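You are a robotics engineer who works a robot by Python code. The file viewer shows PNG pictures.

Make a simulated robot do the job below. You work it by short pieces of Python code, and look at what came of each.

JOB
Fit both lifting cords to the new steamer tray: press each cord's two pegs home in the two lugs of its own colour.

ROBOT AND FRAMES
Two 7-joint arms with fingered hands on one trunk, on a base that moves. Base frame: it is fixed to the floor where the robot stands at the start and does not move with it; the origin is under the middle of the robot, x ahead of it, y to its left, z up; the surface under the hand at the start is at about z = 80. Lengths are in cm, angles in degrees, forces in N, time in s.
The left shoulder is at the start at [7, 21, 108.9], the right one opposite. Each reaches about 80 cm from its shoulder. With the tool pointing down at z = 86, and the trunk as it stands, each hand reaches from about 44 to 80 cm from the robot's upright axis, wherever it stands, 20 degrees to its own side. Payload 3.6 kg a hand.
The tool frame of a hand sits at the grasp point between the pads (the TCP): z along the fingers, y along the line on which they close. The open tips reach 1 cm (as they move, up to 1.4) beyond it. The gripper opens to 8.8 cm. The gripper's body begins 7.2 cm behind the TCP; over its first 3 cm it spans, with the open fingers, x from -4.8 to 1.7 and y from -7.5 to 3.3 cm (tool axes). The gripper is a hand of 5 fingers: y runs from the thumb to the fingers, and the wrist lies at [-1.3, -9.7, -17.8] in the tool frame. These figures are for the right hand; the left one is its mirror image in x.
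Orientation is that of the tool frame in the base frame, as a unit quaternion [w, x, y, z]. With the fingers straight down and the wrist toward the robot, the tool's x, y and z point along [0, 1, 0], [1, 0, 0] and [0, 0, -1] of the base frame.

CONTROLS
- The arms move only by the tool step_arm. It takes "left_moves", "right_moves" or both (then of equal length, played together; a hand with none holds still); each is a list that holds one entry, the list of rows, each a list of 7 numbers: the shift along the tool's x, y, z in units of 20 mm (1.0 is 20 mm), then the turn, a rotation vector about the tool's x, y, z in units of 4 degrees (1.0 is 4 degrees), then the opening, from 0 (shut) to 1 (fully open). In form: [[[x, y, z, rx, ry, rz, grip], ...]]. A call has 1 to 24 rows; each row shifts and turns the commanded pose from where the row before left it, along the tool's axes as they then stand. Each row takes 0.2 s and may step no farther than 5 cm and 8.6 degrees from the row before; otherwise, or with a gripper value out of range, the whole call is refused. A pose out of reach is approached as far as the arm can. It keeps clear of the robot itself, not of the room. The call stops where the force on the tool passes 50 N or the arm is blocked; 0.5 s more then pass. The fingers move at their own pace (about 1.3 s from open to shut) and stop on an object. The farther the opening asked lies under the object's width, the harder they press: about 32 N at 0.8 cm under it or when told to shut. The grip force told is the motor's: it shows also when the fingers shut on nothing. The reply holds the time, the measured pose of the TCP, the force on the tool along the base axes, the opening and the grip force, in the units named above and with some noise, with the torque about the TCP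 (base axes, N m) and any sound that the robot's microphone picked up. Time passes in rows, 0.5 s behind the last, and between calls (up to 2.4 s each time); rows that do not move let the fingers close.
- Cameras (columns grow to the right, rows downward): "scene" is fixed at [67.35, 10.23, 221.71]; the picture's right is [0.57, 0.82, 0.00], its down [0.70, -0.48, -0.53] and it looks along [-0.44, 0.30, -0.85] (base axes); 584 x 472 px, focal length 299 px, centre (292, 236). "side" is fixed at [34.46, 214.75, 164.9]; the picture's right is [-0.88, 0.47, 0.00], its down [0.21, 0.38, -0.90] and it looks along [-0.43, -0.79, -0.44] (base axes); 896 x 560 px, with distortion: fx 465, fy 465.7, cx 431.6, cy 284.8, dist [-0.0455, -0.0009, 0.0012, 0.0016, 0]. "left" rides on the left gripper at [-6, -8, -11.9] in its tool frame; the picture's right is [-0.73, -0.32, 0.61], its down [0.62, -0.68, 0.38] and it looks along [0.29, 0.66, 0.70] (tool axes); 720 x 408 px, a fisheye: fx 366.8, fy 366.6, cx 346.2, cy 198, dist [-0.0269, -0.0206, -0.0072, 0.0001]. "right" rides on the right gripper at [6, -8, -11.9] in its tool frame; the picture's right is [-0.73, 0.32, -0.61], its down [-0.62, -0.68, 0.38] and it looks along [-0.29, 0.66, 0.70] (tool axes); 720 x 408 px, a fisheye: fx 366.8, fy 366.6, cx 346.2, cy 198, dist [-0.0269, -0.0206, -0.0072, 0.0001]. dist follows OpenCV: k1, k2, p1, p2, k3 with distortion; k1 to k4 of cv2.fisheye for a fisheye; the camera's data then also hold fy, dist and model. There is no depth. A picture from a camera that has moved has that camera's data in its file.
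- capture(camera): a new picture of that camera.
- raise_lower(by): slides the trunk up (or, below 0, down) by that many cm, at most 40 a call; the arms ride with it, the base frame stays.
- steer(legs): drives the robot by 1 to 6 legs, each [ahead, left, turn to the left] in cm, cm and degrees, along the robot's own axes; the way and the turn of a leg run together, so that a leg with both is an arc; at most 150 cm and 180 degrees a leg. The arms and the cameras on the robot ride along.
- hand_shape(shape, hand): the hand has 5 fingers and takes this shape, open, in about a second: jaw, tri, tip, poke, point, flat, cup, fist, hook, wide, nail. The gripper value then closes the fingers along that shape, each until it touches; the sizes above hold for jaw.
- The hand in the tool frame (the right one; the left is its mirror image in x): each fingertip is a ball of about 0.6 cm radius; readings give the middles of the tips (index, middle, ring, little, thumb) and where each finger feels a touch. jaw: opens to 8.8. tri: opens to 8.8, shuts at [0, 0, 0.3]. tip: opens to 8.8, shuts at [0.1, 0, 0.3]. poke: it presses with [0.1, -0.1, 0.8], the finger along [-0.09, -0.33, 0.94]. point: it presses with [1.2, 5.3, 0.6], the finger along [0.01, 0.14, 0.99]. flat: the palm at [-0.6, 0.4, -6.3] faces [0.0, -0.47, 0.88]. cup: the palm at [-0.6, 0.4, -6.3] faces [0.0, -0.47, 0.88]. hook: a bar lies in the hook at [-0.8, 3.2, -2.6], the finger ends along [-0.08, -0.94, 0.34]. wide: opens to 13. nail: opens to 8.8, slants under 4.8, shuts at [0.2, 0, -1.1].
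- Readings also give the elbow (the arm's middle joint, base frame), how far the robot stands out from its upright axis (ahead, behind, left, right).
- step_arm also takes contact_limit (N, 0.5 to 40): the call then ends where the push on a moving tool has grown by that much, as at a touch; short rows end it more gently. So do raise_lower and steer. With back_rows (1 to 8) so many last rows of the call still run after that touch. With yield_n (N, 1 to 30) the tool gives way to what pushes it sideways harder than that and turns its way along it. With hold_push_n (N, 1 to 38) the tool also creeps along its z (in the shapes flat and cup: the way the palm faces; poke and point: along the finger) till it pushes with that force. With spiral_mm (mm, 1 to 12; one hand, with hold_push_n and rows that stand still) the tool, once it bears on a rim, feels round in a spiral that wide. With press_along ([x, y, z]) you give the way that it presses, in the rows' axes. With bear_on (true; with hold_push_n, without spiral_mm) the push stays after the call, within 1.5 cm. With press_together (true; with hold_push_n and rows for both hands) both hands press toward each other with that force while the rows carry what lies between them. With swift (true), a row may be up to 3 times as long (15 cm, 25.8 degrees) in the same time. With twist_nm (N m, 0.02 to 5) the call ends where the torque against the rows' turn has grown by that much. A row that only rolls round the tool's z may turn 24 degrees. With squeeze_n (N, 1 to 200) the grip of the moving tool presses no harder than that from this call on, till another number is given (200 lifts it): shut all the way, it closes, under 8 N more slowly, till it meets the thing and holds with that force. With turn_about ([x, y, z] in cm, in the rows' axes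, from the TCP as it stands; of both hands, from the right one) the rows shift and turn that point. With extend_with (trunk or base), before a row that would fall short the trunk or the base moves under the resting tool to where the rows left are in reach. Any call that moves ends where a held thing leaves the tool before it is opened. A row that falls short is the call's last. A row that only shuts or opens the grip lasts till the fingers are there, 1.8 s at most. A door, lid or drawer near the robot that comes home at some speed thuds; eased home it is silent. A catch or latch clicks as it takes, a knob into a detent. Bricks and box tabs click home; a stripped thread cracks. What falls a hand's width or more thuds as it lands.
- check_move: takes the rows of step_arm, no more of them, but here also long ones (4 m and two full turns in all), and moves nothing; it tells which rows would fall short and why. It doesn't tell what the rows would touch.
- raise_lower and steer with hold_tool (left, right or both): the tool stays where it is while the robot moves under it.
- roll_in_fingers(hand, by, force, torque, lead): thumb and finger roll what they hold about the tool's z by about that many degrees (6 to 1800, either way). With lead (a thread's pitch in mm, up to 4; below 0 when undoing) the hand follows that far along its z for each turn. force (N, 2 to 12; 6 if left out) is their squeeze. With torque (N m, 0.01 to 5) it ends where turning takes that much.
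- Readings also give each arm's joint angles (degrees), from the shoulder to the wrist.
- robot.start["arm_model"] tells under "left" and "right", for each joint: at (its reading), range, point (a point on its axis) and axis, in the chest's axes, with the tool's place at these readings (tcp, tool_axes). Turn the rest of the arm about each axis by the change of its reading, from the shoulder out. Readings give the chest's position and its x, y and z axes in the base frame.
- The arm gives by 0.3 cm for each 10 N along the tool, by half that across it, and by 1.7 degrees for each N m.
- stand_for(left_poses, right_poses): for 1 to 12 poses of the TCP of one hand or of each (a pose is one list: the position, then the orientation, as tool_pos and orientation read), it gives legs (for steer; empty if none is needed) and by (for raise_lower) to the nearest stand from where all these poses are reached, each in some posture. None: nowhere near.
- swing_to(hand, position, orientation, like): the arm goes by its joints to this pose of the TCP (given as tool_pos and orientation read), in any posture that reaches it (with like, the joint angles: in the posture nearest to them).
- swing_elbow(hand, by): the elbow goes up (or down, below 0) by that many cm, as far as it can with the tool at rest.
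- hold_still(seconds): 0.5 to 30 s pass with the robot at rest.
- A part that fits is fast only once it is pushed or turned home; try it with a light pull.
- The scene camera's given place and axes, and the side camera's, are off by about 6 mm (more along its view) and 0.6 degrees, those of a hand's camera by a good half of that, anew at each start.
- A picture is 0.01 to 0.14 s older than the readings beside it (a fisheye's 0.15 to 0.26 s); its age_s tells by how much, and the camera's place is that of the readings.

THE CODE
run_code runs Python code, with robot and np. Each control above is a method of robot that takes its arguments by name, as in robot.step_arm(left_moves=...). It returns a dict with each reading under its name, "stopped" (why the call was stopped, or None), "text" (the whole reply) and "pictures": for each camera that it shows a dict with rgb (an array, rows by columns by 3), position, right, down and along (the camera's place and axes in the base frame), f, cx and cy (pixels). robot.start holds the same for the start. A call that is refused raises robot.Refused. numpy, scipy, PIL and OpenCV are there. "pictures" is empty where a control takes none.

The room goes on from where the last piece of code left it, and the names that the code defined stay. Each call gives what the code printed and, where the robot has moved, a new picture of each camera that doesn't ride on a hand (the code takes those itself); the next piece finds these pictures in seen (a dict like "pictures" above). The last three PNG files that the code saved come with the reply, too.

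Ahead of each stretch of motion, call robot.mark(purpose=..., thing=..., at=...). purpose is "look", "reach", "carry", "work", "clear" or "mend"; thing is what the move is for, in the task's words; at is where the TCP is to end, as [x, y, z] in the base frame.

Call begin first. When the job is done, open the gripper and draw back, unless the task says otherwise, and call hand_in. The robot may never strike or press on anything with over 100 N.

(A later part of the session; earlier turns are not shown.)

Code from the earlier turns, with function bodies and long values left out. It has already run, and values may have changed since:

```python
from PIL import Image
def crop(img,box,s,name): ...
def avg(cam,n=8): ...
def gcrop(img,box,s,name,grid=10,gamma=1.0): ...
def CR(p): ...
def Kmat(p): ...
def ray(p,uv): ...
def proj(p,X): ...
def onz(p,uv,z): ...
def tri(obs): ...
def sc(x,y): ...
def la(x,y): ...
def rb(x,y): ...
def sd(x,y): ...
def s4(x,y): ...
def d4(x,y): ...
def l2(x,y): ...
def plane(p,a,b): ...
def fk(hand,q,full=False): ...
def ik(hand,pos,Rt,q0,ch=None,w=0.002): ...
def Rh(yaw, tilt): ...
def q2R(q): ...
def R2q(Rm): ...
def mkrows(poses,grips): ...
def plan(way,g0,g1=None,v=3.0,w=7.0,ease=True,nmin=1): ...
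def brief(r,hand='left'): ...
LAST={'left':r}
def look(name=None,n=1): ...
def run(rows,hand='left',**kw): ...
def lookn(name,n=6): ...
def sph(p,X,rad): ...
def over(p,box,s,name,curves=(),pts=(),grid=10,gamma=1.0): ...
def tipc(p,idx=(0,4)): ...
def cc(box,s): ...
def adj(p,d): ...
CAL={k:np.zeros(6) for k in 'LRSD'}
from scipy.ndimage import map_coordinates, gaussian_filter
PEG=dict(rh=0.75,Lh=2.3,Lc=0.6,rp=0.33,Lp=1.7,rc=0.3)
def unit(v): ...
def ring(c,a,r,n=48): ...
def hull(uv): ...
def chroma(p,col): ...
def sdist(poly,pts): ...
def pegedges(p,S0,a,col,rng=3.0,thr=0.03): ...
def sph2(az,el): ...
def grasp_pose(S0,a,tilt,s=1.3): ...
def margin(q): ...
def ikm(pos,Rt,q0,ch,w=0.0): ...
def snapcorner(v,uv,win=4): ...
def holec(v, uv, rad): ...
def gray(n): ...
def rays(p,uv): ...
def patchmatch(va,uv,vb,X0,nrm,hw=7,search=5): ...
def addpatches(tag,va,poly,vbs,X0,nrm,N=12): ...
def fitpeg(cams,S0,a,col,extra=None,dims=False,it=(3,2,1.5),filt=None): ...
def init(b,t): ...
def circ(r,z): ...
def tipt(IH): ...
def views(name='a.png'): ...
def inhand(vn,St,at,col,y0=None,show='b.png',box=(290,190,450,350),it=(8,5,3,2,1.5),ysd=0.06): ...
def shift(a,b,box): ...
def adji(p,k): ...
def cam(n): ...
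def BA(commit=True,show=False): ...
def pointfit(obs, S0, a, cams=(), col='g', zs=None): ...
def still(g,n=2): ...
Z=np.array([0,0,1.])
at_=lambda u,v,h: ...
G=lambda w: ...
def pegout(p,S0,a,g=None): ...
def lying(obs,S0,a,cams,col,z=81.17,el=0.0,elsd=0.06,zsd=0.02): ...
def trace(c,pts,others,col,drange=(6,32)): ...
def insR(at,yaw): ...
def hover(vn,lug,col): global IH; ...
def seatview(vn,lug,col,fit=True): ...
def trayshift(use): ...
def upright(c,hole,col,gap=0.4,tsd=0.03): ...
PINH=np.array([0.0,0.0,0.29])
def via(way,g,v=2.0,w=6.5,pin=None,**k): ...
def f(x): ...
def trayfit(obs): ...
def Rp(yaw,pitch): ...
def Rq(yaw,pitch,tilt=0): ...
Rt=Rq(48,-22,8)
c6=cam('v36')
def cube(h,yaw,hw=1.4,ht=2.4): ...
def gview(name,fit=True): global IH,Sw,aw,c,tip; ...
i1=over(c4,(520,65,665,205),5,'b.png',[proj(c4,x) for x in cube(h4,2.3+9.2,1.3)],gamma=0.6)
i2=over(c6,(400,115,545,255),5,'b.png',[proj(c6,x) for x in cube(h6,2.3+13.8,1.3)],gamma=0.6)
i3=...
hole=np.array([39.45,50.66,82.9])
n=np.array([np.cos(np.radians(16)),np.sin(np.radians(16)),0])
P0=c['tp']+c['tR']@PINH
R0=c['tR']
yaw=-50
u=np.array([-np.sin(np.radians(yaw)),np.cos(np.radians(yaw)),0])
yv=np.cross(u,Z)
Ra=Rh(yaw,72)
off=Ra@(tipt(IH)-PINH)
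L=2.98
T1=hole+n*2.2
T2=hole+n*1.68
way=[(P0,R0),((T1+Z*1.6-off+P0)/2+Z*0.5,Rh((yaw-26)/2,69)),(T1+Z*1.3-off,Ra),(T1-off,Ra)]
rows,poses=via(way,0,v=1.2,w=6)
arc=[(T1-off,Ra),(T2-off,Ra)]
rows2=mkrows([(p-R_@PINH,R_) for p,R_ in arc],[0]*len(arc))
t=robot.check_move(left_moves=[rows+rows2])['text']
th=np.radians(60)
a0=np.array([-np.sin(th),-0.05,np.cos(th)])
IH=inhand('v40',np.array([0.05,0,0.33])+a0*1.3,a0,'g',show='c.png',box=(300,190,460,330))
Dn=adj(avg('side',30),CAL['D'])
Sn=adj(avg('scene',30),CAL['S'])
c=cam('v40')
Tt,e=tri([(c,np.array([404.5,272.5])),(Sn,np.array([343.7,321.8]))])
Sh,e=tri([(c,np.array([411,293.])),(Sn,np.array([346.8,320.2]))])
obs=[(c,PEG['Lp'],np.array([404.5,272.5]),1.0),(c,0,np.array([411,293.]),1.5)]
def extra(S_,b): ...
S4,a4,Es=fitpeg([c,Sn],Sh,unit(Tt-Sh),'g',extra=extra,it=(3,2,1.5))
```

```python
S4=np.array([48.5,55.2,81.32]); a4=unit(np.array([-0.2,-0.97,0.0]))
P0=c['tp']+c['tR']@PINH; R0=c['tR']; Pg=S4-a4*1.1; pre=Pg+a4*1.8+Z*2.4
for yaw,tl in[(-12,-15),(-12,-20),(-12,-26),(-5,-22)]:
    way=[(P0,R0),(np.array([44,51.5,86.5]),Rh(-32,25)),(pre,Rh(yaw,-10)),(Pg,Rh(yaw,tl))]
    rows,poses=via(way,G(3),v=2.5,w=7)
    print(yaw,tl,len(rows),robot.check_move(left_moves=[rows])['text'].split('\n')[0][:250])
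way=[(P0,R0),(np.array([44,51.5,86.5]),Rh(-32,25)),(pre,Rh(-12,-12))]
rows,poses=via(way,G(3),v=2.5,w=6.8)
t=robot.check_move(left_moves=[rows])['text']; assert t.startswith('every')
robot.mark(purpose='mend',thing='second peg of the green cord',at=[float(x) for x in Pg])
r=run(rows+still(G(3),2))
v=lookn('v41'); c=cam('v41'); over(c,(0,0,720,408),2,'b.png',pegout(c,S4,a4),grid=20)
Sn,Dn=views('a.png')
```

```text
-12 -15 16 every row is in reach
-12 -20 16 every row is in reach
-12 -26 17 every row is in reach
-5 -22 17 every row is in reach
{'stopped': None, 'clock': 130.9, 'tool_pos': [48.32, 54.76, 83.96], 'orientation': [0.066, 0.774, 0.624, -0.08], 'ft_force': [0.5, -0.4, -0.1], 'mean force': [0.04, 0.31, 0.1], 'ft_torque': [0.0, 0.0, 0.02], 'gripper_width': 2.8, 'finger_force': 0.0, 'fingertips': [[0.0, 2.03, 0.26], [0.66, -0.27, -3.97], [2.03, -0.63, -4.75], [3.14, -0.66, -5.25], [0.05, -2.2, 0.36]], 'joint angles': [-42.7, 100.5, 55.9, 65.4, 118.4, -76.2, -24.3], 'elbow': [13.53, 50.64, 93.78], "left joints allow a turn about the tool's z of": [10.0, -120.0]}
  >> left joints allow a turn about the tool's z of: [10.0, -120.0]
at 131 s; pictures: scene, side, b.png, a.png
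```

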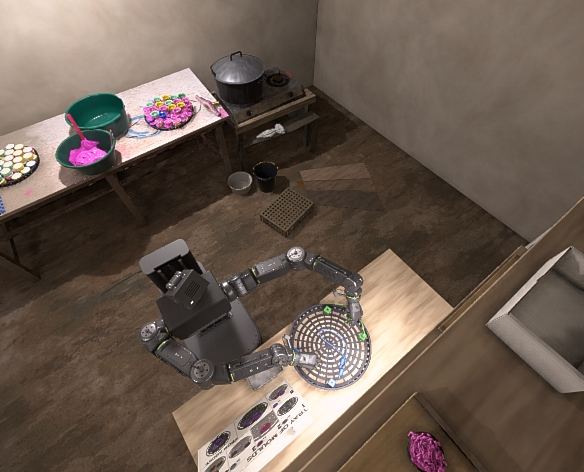

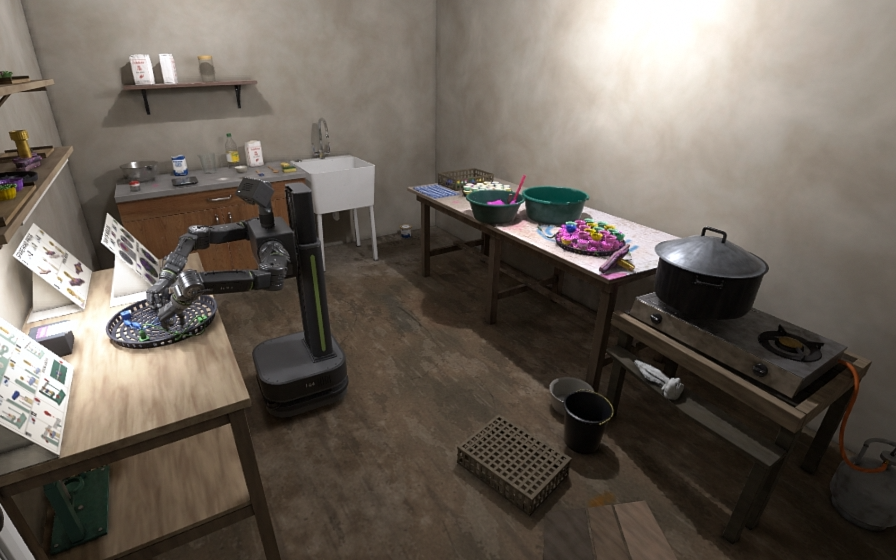

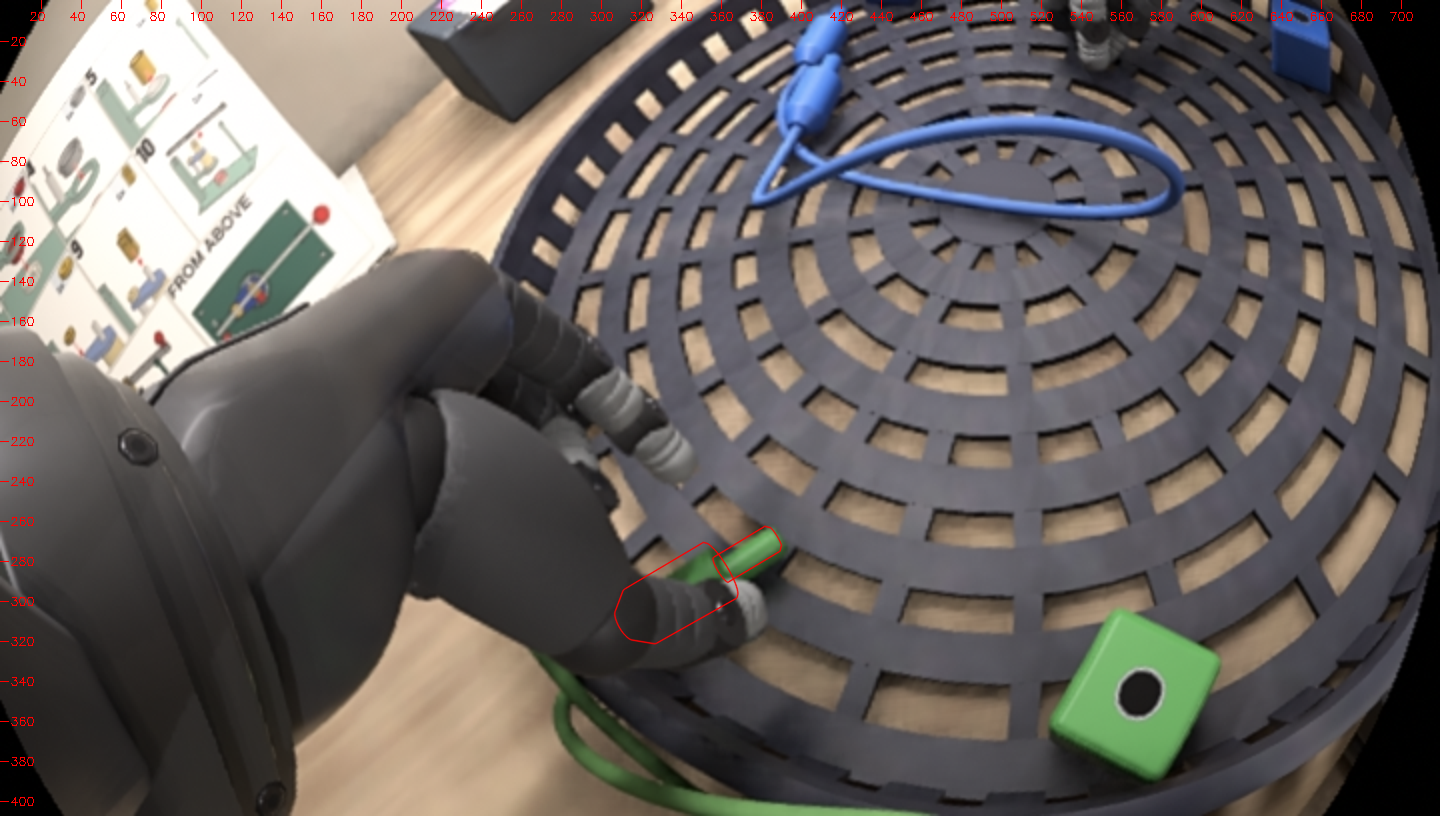

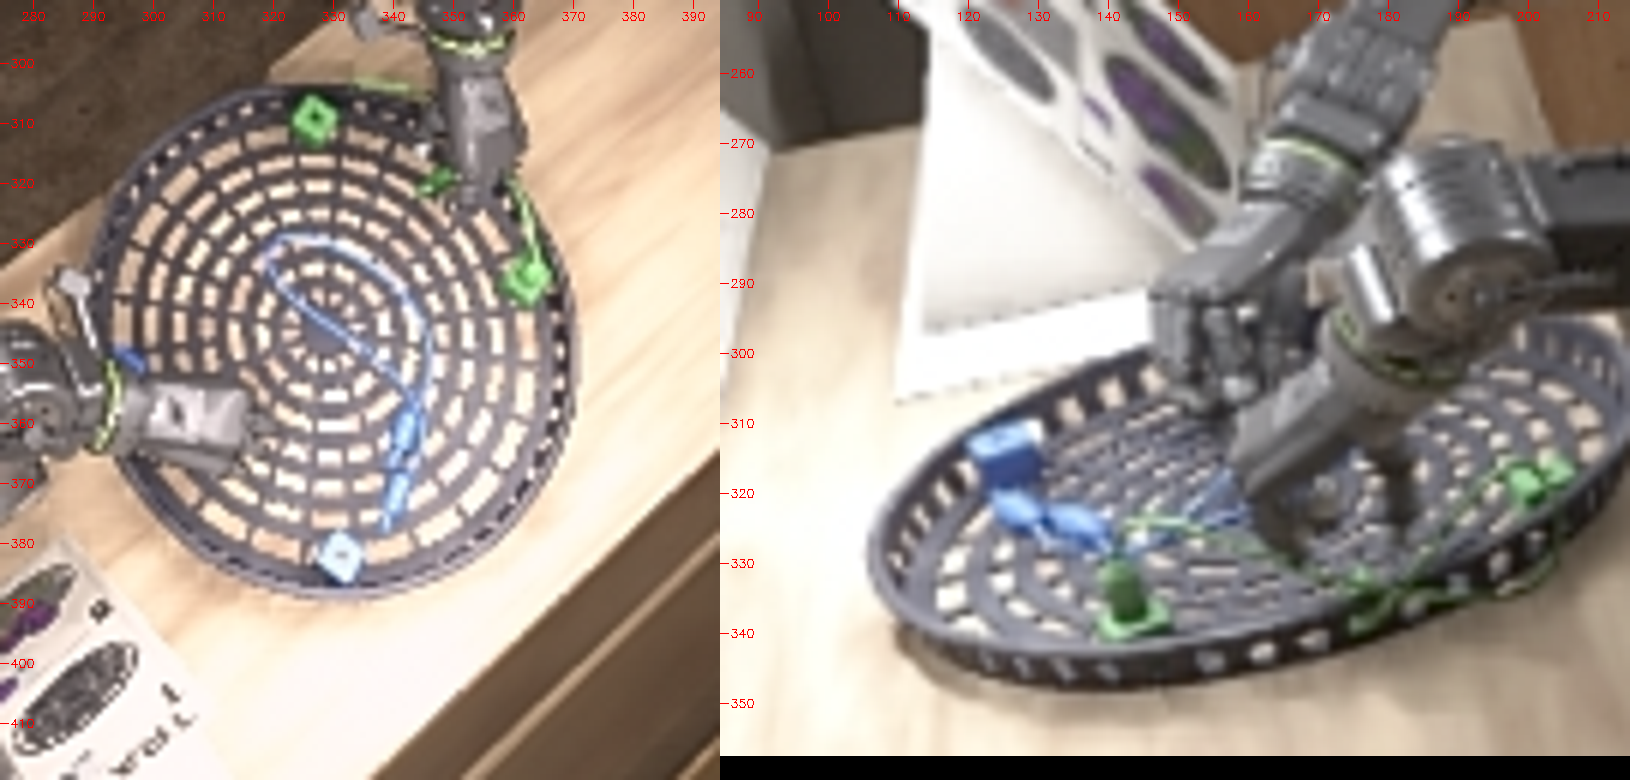

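```python
c0=cam('v40')
obs=[(c0,PEG['Lp'],np.array([404.5,272.5]),2.0),(c0,0,np.array([411,293.]),2.0)]
S5,a5,Es=fitpeg([c,c0],S4,a4,'g',extra=extra,it=(5,3,2,1.5))
print('yaw',np.degrees(np.arctan2(a5[0],-a5[1])),'el',np.degrees(np.arcsin(a5[2])),'tip',S5+a5*PEG['Lp'])
uv=holec('v41',(570,346),16); print(uv,onz(c,uv,82.84), tri([(c,uv),(c0,np.array([402.5,241.5]))]), tri([(c,uv),(c6,np.array([457.3,198.3]))]))
i1=over(c,(320,245,410,325),9,'b.png',pegout(c,S5,a5),gamma=0.6)
i2=over(c0,(375,260,465,340),9,'b.png',pegout(c0,S5,a5),gamma=0.6)
Image.fromarray(np.hstack([i1,i2])).save('b.png')
```

```text
fit S [48.19 55.12 81.47] a [-0.13 -0.99  0.03] med res 0.47 145 
yaw -7.289263558022878 el 1.5640027525197364 tip [47.99 53.52 81.51]
[569.52 346.36] [39.23 50.42 82.84] (array([39.24, 50.41, 83.08]), [array([ 0.7, -1.1]), array([0.7, 1.2])]) (array([39.21, 50.48, 83.12]), [array([-0. ,  0.5]), array([-0.2, -0.3])])
at 131 s; pictures: b.png
```

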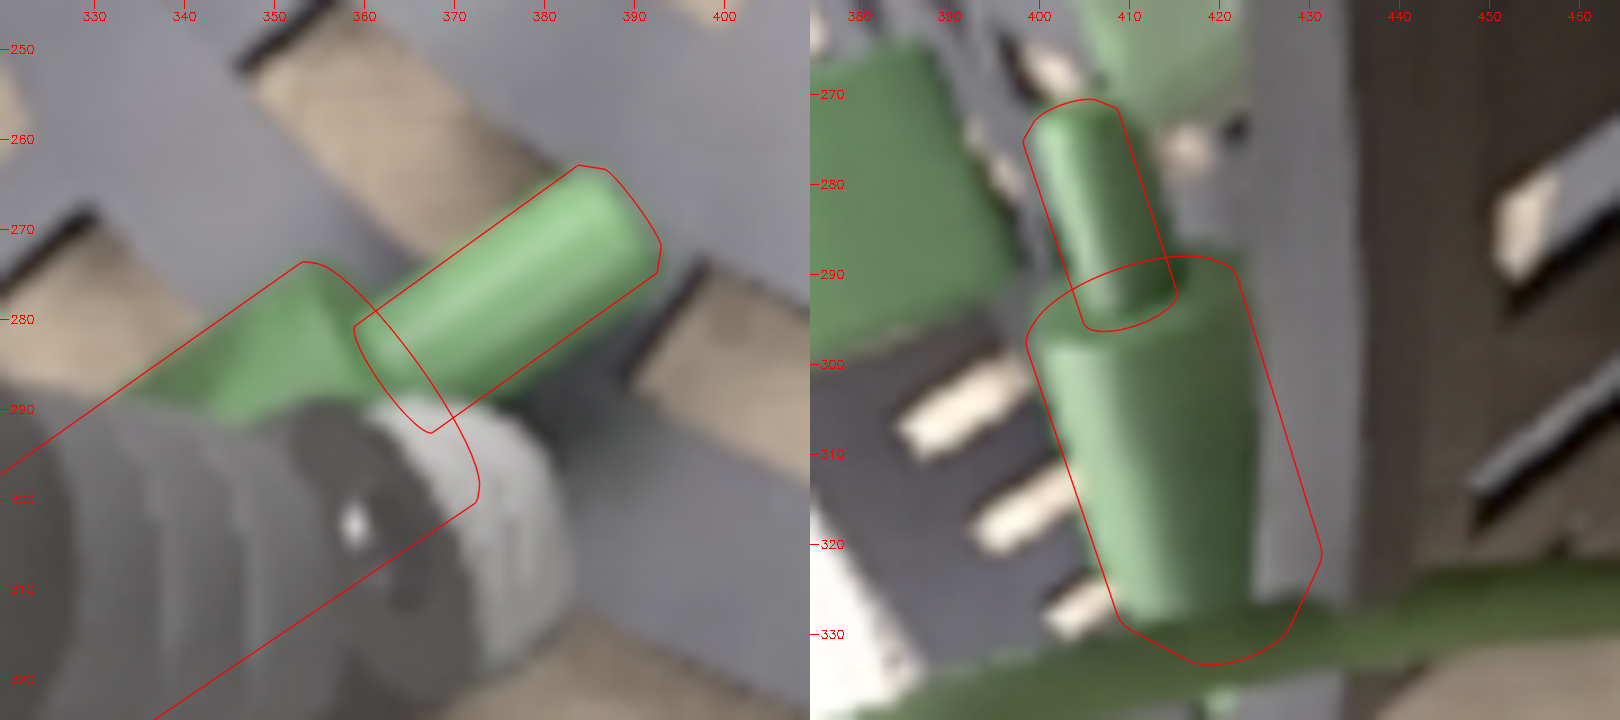

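```python
S5=np.array([48.35,55.12,81.27]); a5=unit(np.array([-0.155,-0.988,0]))
Pg=S5-a5*1.05; Pg[2]=81.27; Rg=Rh(-9,-23); P0=c['tp']+c['tR']@PINH
rows,poses=via([(P0,c['tR']),(Pg+Z*0.9+a5*0.3,Rh(-9,-21)),(Pg,Rg)],G(3.0),v=0.9,w=4)
t=robot.check_move(left_moves=[rows])['text']; print(len(rows),t[:80]); assert t.startswith('every')
r=run(rows+still(G(3.0),3),contact_limit=4)
v=lookn('v42'); c=cam('v42'); 
print('tips',[(c['tp']+c['tR']@c['tips'][i]).round(2) for i in(0,4)],'target',Pg)
S6,a6=lying([],S5,a5,[c],'g',z=81.25,el=0.0,elsd=0.08,zsd=0.05)
pc=c['tp']+c['tR']@((c['tips'][0]+c['tips'][4])/2); d=pc-S6; print('s',d@a6,'off',d-a6*(d@a6),'yaw',np.degrees(np.arctan2(a6[0],-a6[1])))
over(c,(280,190,440,330),7,'b.png',pegout(c,S6,a6),[proj(c,c['tp']+c['tR']@c['tips'][i]) for i in(0,4)],gamma=0.6)
Dn=adj(avg('side',12),CAL['D']); over(Dn,(135,305,215,348),17,'a.png',gamma=0.6)
```

```text
5 every row is in reach
left fingertips at the last pose, as now bent (base frame)
{'stopped': "stopped in row 6 (left hand): the force on the tool changed by as much as was asked; the commanded pose now lies on the row's line, as far along as the tool got", 'clock': 132.8, 'tool_pos': [48.57, 56.05, 81.94], 'orientation': [0.119, 0.746, 0.64, -0.141], 'ft_force': [1.0, -1.7, 1.8], 'ft_torque': [0.06, -0.02, -0.04], 'gripper_width': 2.8, 'finger_force': 0.1, 'fingertips': [[0.0, 2.03, 0.26], [0.66, -0.27, -3.97], [2.03, -0.63, -4.75], [3.14, -0.66, -5.25], [0.05, -2.2, 0.36]], 'touch': [None, None, [2.8, 1.91, -2.48], None, None], 'joint angles': [-47.6, 103.6, 51.1, 54.7, 132.0, -75.9, -28.5], 'elbow': [15.09, 50.32, 93.96], "left joints allow a turn about the tool's z of": [10.0, -110.0]}
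  >> left joints allow a turn about the tool's z of: [10.0, -110.0]
  >> stopped in row 6 (left hand): the force on the tool changed by as much as was asked; the commanded pose now lies on the row's line, as far along as the tool got
tips [array([50.6 , 55.79, 81.71]), array([46.42, 56.45, 81.61])] target [48.51 56.16 81.27]
fit S [48.24 55.39 81.44] a [-0.37 -0.92  0.14] med res 0.43 128 
s -0.7299638978337115 off [-0.    0.05  0.33] yaw -21.807253307604753
at 133 s; pictures: scene, side, b.png, a.png
```

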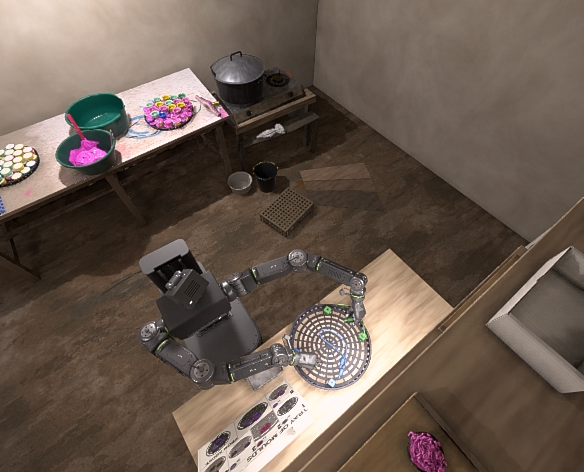

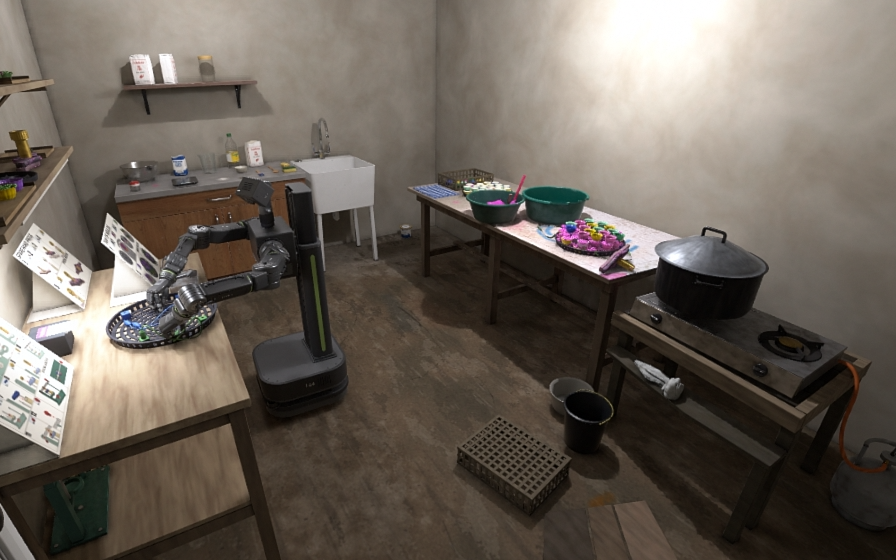

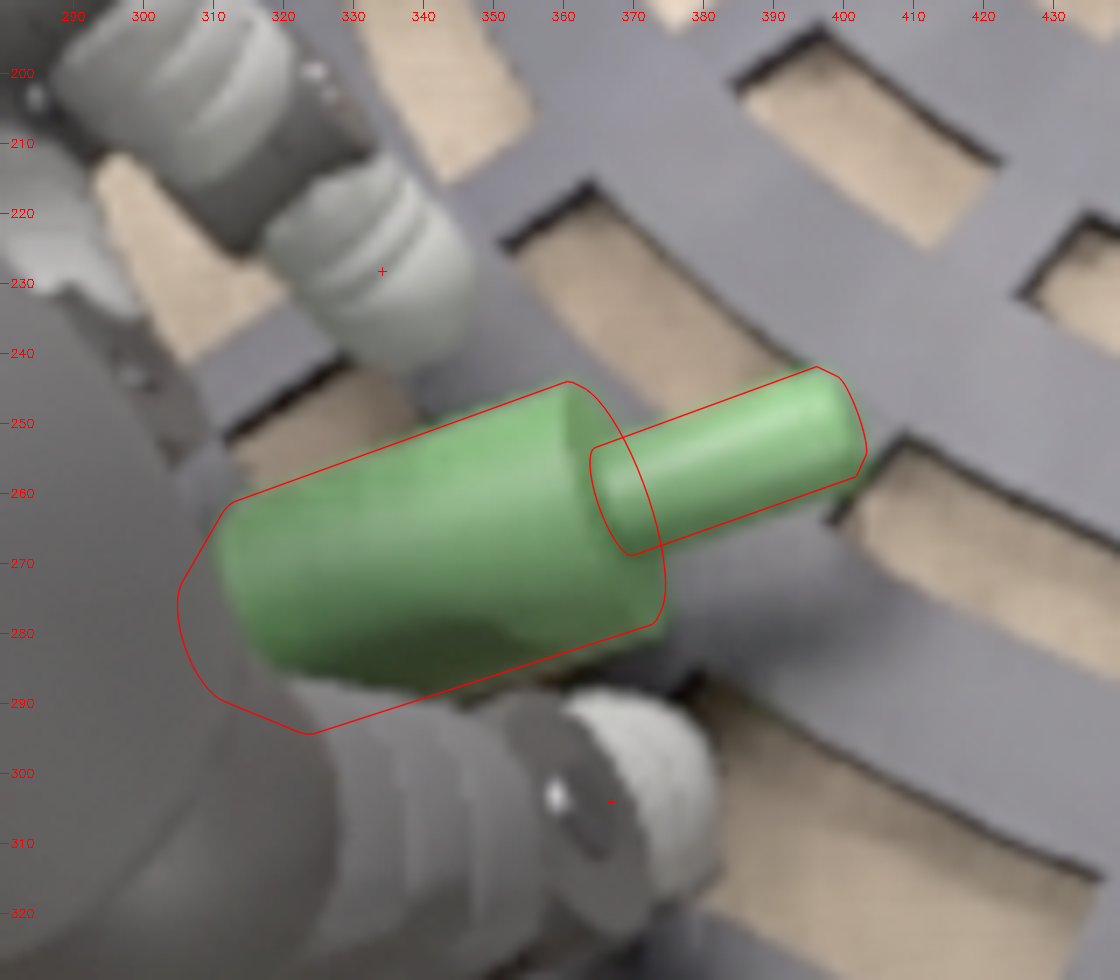

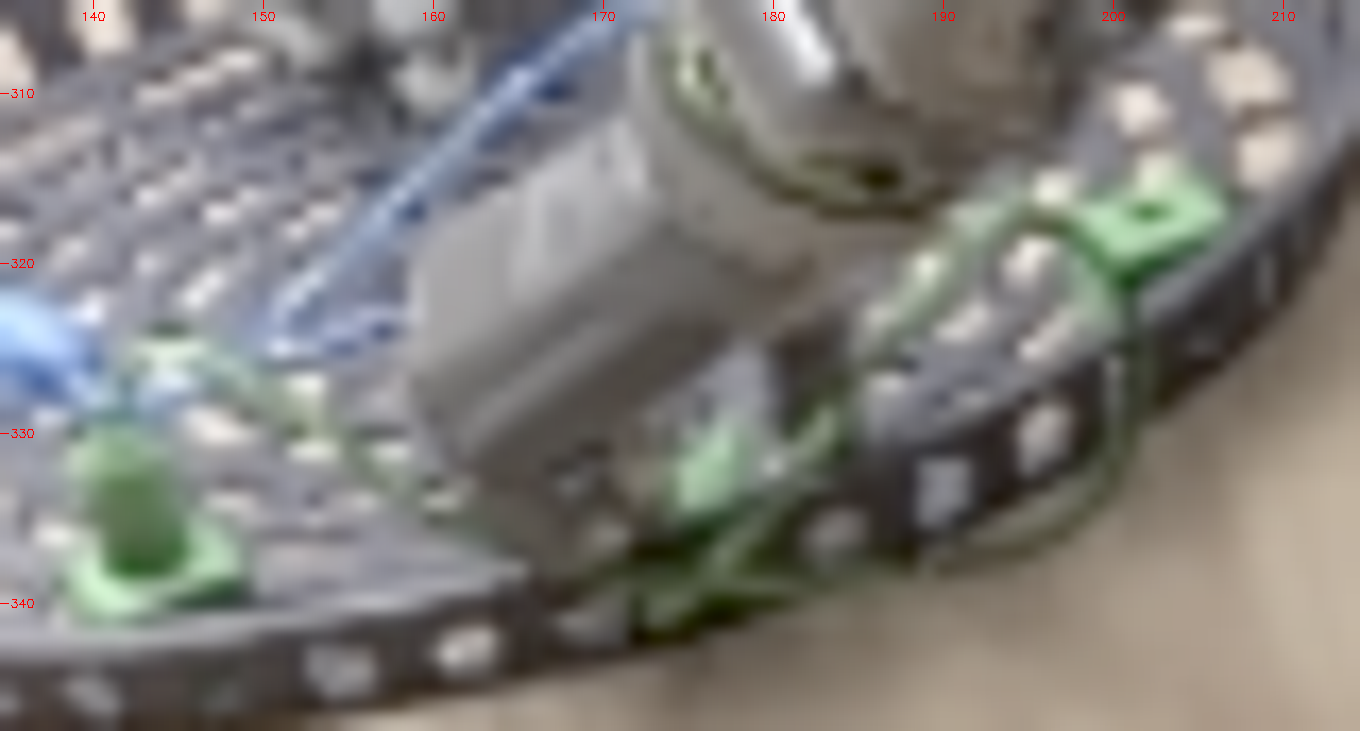

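```python
def floorz(ca,cb,box,zs=np.arange(79.6,81.3,0.05)):
    yy,xx=np.mgrid[box[1]:box[3]:2,box[0]:box[2]:2]; uv=np.stack([xx.ravel(),yy.ravel()],1).astype(float)
    ds=np.array([ray(ca,u) for u in uv]); g=lambda p:gaussian_filter(p['rgb'].astype(float).mean(2),0.8)
    A=map_coordinates(g(ca),[uv[:,1],uv[:,0]],order=1); B=g(cb); out=[]
    for z in zs:
        X=ca['position']+ds*((z-ca['position'][2])/ds[:,2])[:,None]; u=proj(cb,X)
        out.append(np.corrcoef(A,map_coordinates(B,[u[:,1],u[:,0]],order=1))[0,1])
    i=int(np.argmax(out)); return round(float(zs[i]),2),round(out[i],3)
c1=cam('v41')
for box in[(380,150,520,230),(410,230,520,340),(500,130,660,260)]: print(floorz(c,c1,box))
for z in(81.25,81.45):
    S6,a6=lying([],S6,a6,[c],'g',z=z,el=0.0,elsd=0.15,zsd=0.02)
    d=pc-S6; print('s',d@a6,'off',d-a6*(d@a6),'yaw',np.degrees(np.arctan2(a6[0],-a6[1])))
print(LAST['left']['robot x, y, heading'],LAST['left']['chest axes'],LAST['left']['right_ft_force'])
```

```text
(79.85, np.float64(0.921))
(79.95, np.float64(0.897))
(79.85, np.float64(0.964))
fit S [48.24 55.4  81.45] a [-0.38 -0.91  0.16] med res 0.44 127 
s -0.7243201176835062 off [-0.    0.06  0.33] yaw -22.51806843261418
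fit S [48.09 55.43 81.7 ] a [-0.4  -0.89  0.21] med res 0.45 128 
s -0.7895128586102829 off [ 0.1  -0.02  0.12] yaw -24.172788932550898
[-0.45, -0.07, -0.0] [[1.0, -0.0001, -0.0002], [0.0001, 1.0, -0.0012], [0.0002, 0.0012, 1.0]] [-0.3, 0.8, 16.6]
at 133 s; pictures: none, as the robot has not moved
```

```python
S6=np.array([48.17,55.41,81.55]); a6=unit(np.array([-0.38,-0.91,0.17]))
Pg=S6-a6*1.05; Pg[2]=81.55; Rg=Rh(-17,-15); P0=c['tp']+c['tR']@PINH; print(P0,Pg)
rows,poses=via([(P0,c['tR']),(Pg,Rg)],G(3.0),v=0.5,w=4,ease=False,nmin=2)
rows[-1][6]=G(2.3)
t=robot.check_move(left_moves=[rows])['text']; print(len(rows),t[:80]); assert t.startswith('every')
r=run(rows+still(0,2),squeeze_n=7)
def pinchinfo(name,fit=None,col='g'):
    global c,IH
    v=lookn(name); c=cam(name); T=LAST['left'].get('left_touch'); print('d',np.linalg.norm(c['tips'][0]-c['tips'][4]).round(2),'pinch',(c['tp']+c['tR']@((c['tips'][0]+c['tips'][4])/2)).round(2))
    for i in(0,4):
        if T and T[i] is not None: n=np.array(T[i])-c['tips'][i]; print(i,n,np.linalg.norm(n).round(2),'world',c['tR']@unit(n))
    if fit is not None:
        IH=inhand(name,*fit,col,show='c.png',box=(290,190,450,320))
pinchinfo('v43',(Rg.T@(S6-(Pg-Rg@PINH)),Rg.T@a6))
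```

```text
[48.59 56.09 81.69] [48.57 56.36 81.55]
3 every row is in reach
left fingertips at the last pose, as now bent (base frame)
{'stopped': None, 'clock': 135.2, 'tool_pos': [48.56, 56.46, 81.97], 'orientation': [0.078, 0.798, 0.588, -0.107], 'ft_force': [0.4, -0.1, 1.6], 'mean force': [0.3, -0.21, 0.48], 'ft_torque': [-0.01, 0.0, 0.01], 'gripper_width': 1.83, 'finger_force': 7.0, 'fingertips': [[-0.12, 1.14, 0.19], [0.75, -0.2, -4.81], [2.01, -0.62, -5.29], [2.99, -0.71, -5.76], [0.0, -1.21, 0.15]], 'touch': [[-0.04, 0.82, 0.29], None, None, None, [-0.08, -0.82, 0.29]], 'joint angles': [-49.0, 105.9, 51.4, 52.4, 132.2, -78.2, -38.4], 'elbow': [16.17, 49.89, 94.58], "left joints allow a turn about the tool's z of": [0.0, -120.0]}
  >> left joints allow a turn about the tool's z of: [0.0, -120.0]
d 2.35 pinch [48.55 56.25 81.71]
0 [ 0.08 -0.32  0.1 ] 0.34 world [-0.84  0.42 -0.34]
4 [-0.08  0.39  0.14] 0.42 world [ 0.8  -0.53 -0.27]
fit S [47.95 55.46 81.46] a [-0.52 -0.83  0.19] med res 0.36 105 
in hand S [-0.89 -0.37  0.65] a [-0.96 -0.25  0.07] theta 85.8 pinch s -0.92 off [-0.06  0.1  -0.42] a.ax -0.204 tip [-2.44 -0.78  0.76]
at 135 s; pictures: scene, side, c.png
```

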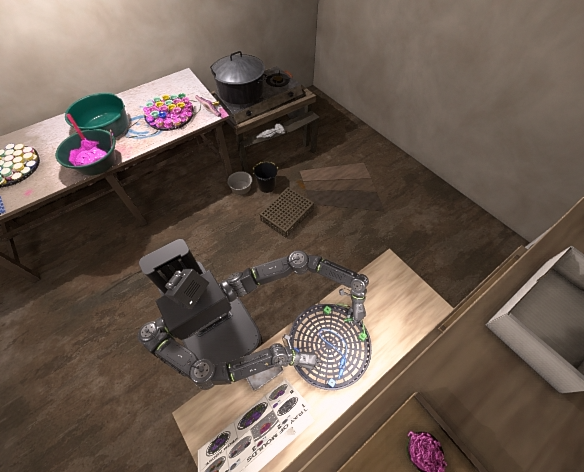

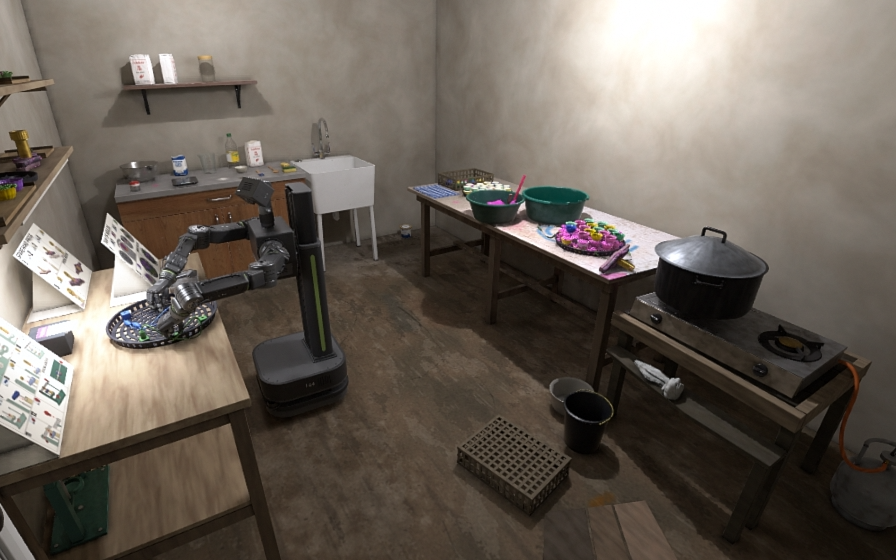

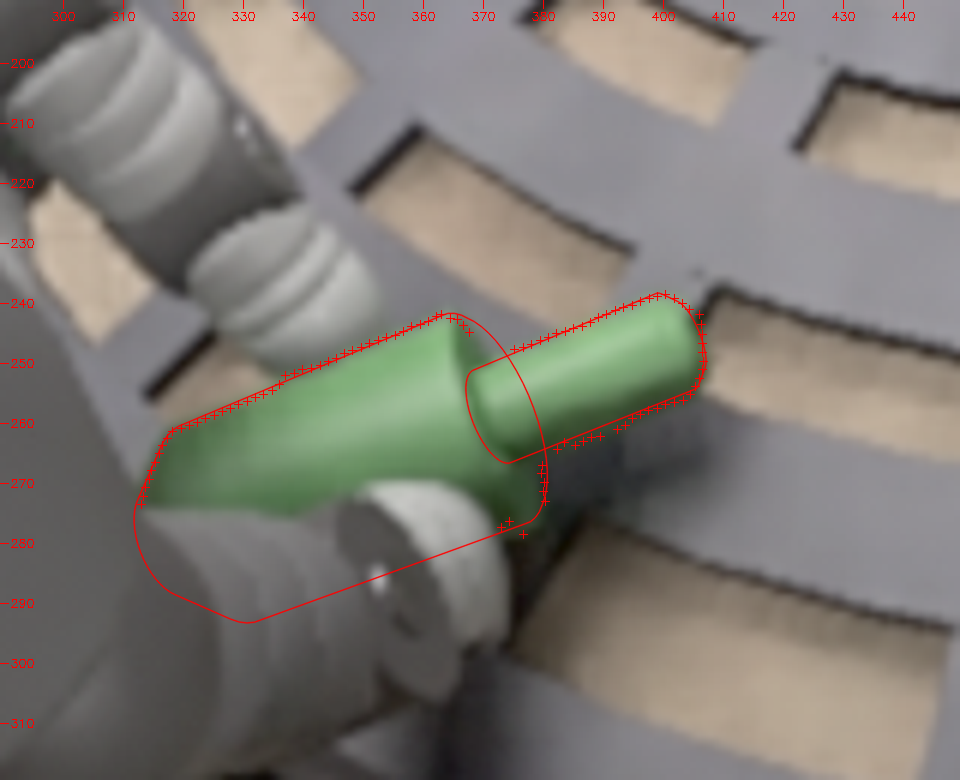

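```python
pin=(c['tips'][0]+c['tips'][4])/2; P0=c['tp']+c['tR']@pin; R0=c['tR']
way=[(P0,R0),(np.array([48.15,54.3,P0[2]-0.03]),Rh(-15,-17)),(np.array([47.7,52.4,81.62]),Rh(-12,-24)),(np.array([47.6,52.1,81.42]),Rh(-11,-32))]
rows,poses=via(way,0,v=0.9,w=3.5,pin=pin)
t=robot.check_move(left_moves=[rows])['text']; print(len(rows),t[:80]); assert t.startswith('every')
robot.mark(purpose='mend',thing='second peg of the green cord (draw it in from the rim)',at=[47.6,52.1,81.6])
r=run(rows+still(0,3),contact_limit=10)
pinchinfo('v44',IH)
over(c,(0,0,720,408),2,'b.png',grid=20); Sn,Dn=views('a.png')
```

```text
9 every row is in reach
left fingertips at the last pose, as now bent (base frame)
{'stopped': 'stopped in row 7 (left hand): the held thing left the tool; the commanded pose is now the measured one', 'clock': 137.4, 'tool_pos': [47.92, 53.11, 81.75], 'orientation': [0.119, 0.769, 0.611, -0.145], 'ft_force': [-0.9, -0.2, 0.5], 'ft_torque': [0.03, -0.01, 0.02], 'gripper_width': 0.15, 'finger_force': 0.1, 'fingertips': [[-0.15, 0.73, 0.37], [0.79, -0.27, -4.01], [2.14, -0.62, -4.69], [3.08, -0.66, -5.21], [-0.01, -0.83, 0.3]], 'joint angles': [-44.2, 100.2, 50.7, 64.0, 129.6, -75.4, -25.9], 'elbow': [13.49, 50.84, 93.18], "left joints allow a turn about the tool's z of": [10.0, -110.0]}
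  >> left joints allow a turn about the tool's z of: [10.0, -110.0]
  >> stopped in row 7 (left hand): the held thing left the tool; the commanded pose is now the measured one
d 1.57 pinch [47.84 52.91 81.4 ]
fit S [47.26 51.19 81.08] a [-0.32 -0.93 -0.2 ] med res 0.34 17 
in hand S [-1.64 -0.23  1.29] a [-0.83 -0.1   0.54] theta 57.1 pinch s -1.84 off [ 0.03 -0.01  0.04] a.ax -0.0 tip [-2.99 -0.39  2.16]
at 138 s; pictures: scene, side, c.png, b.png, a.png
```

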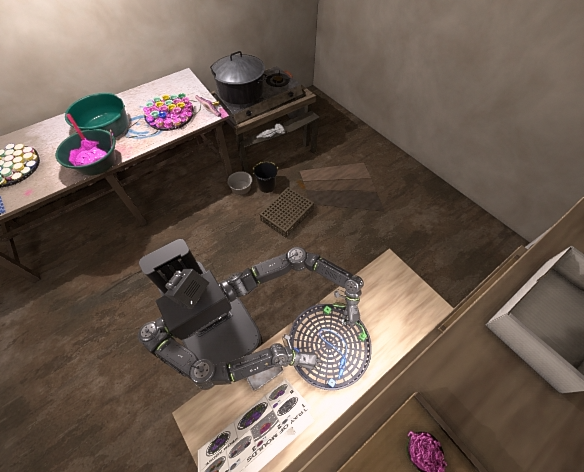

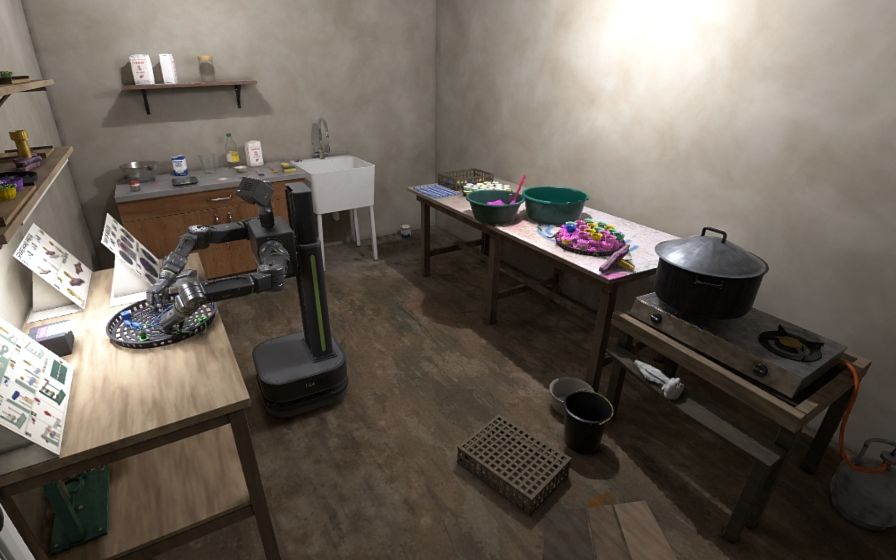

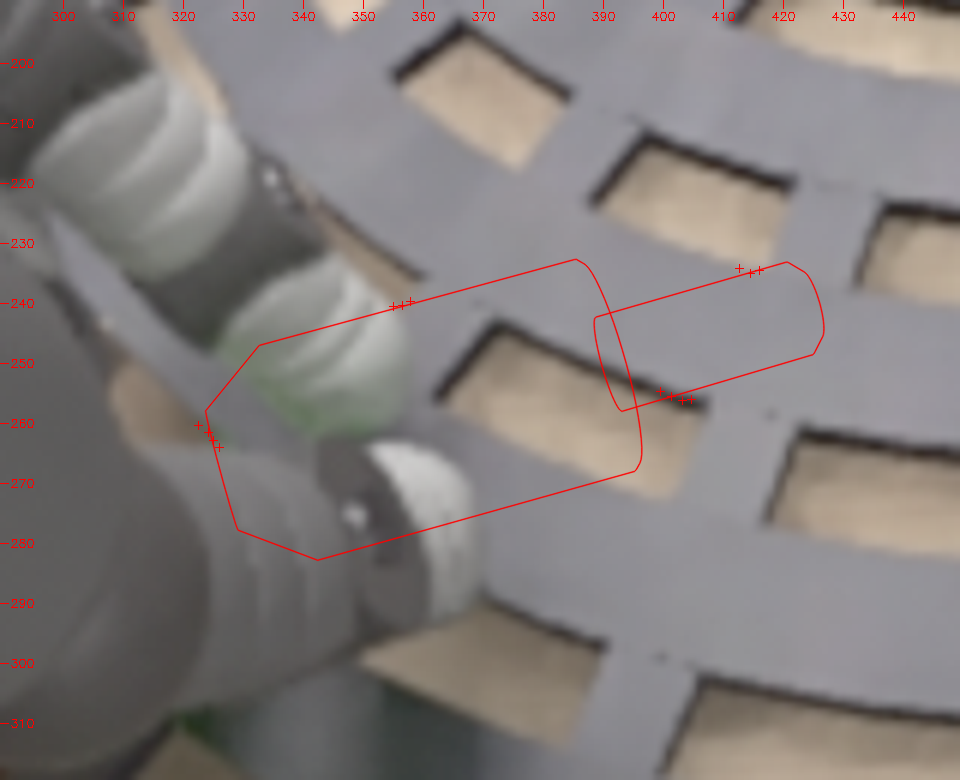

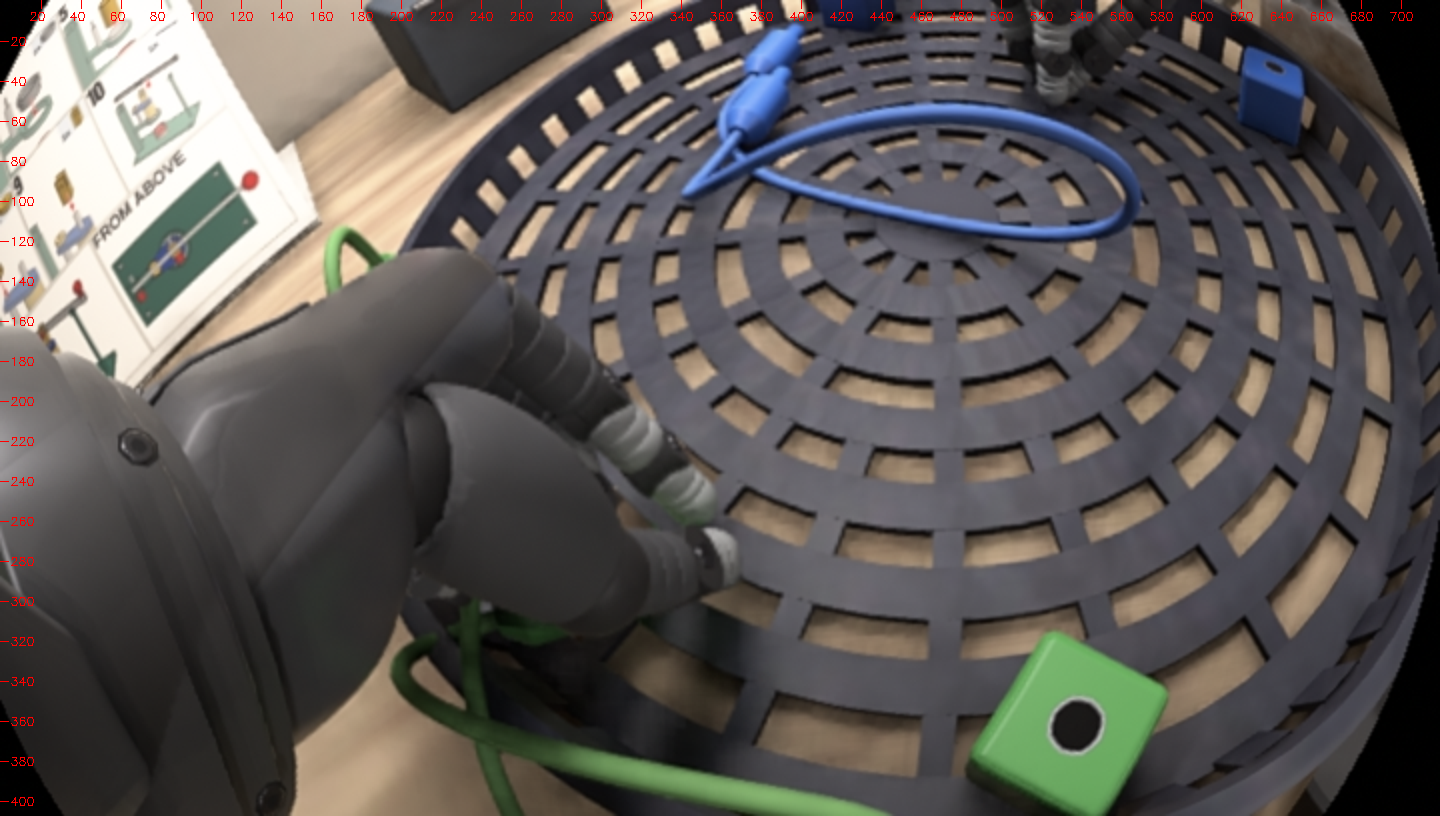

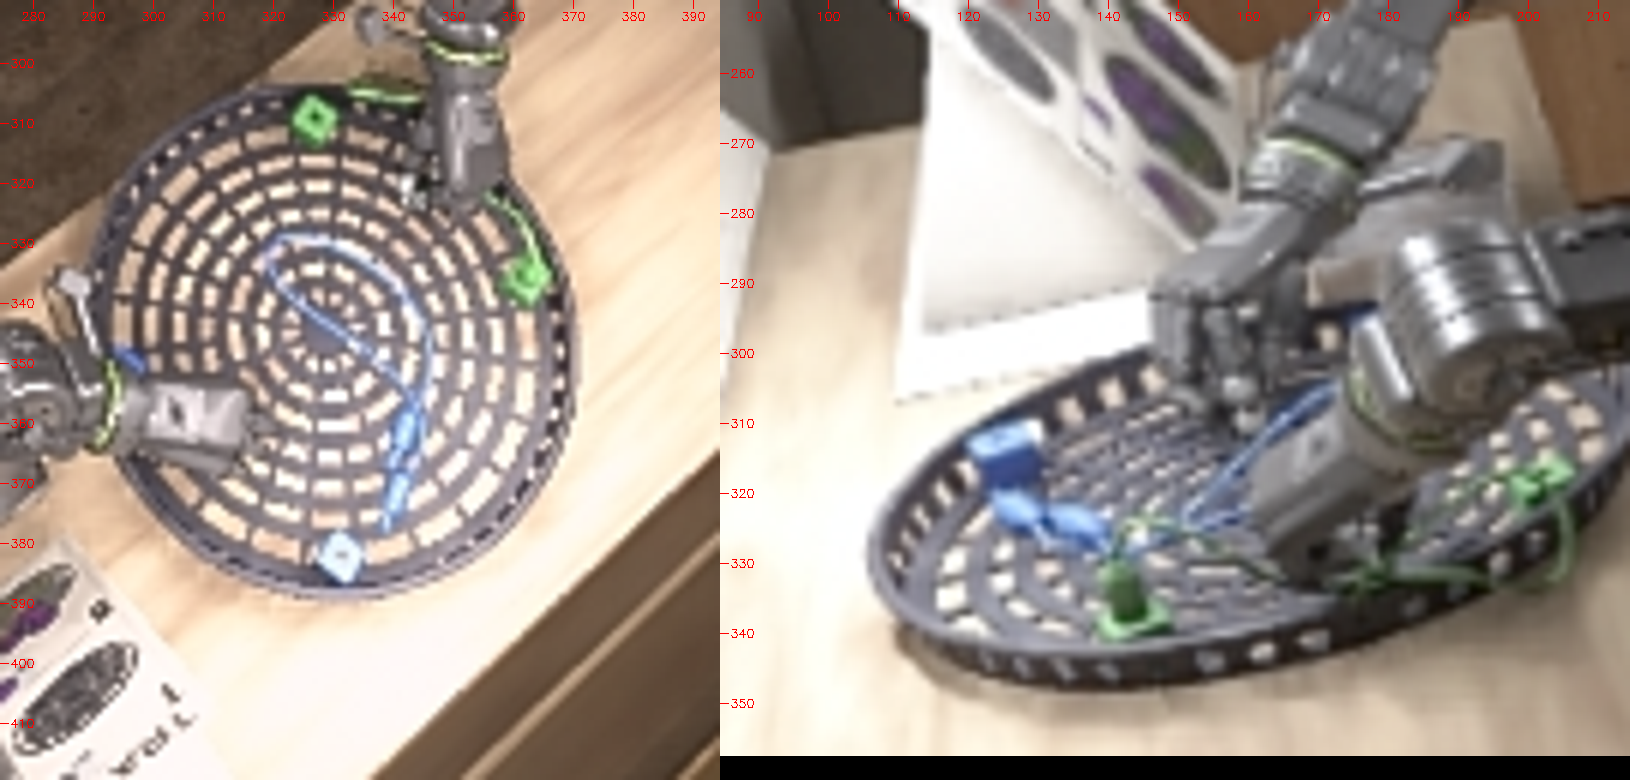

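```python
Dn=adj(avg('side',30),CAL['D']); Sn=adj(avg('scene',20),CAL['S'])
over(c,(180,270,340,400),8,'b.png',gamma=0.45)
over(Dn,(155,312,205,346),26,'a.png',pts=[proj(Dn,c['tp']+c['tR']@c['tips'][i]) for i in range(5)],gamma=0.55)
pr_=robot.capture(camera='right')['pictures']['right']; over(pr_,(60,0,260,90),7,'c.png',gamma=0.6)
```

```text
at 138 s; pictures: b.png, a.png, c.png
```

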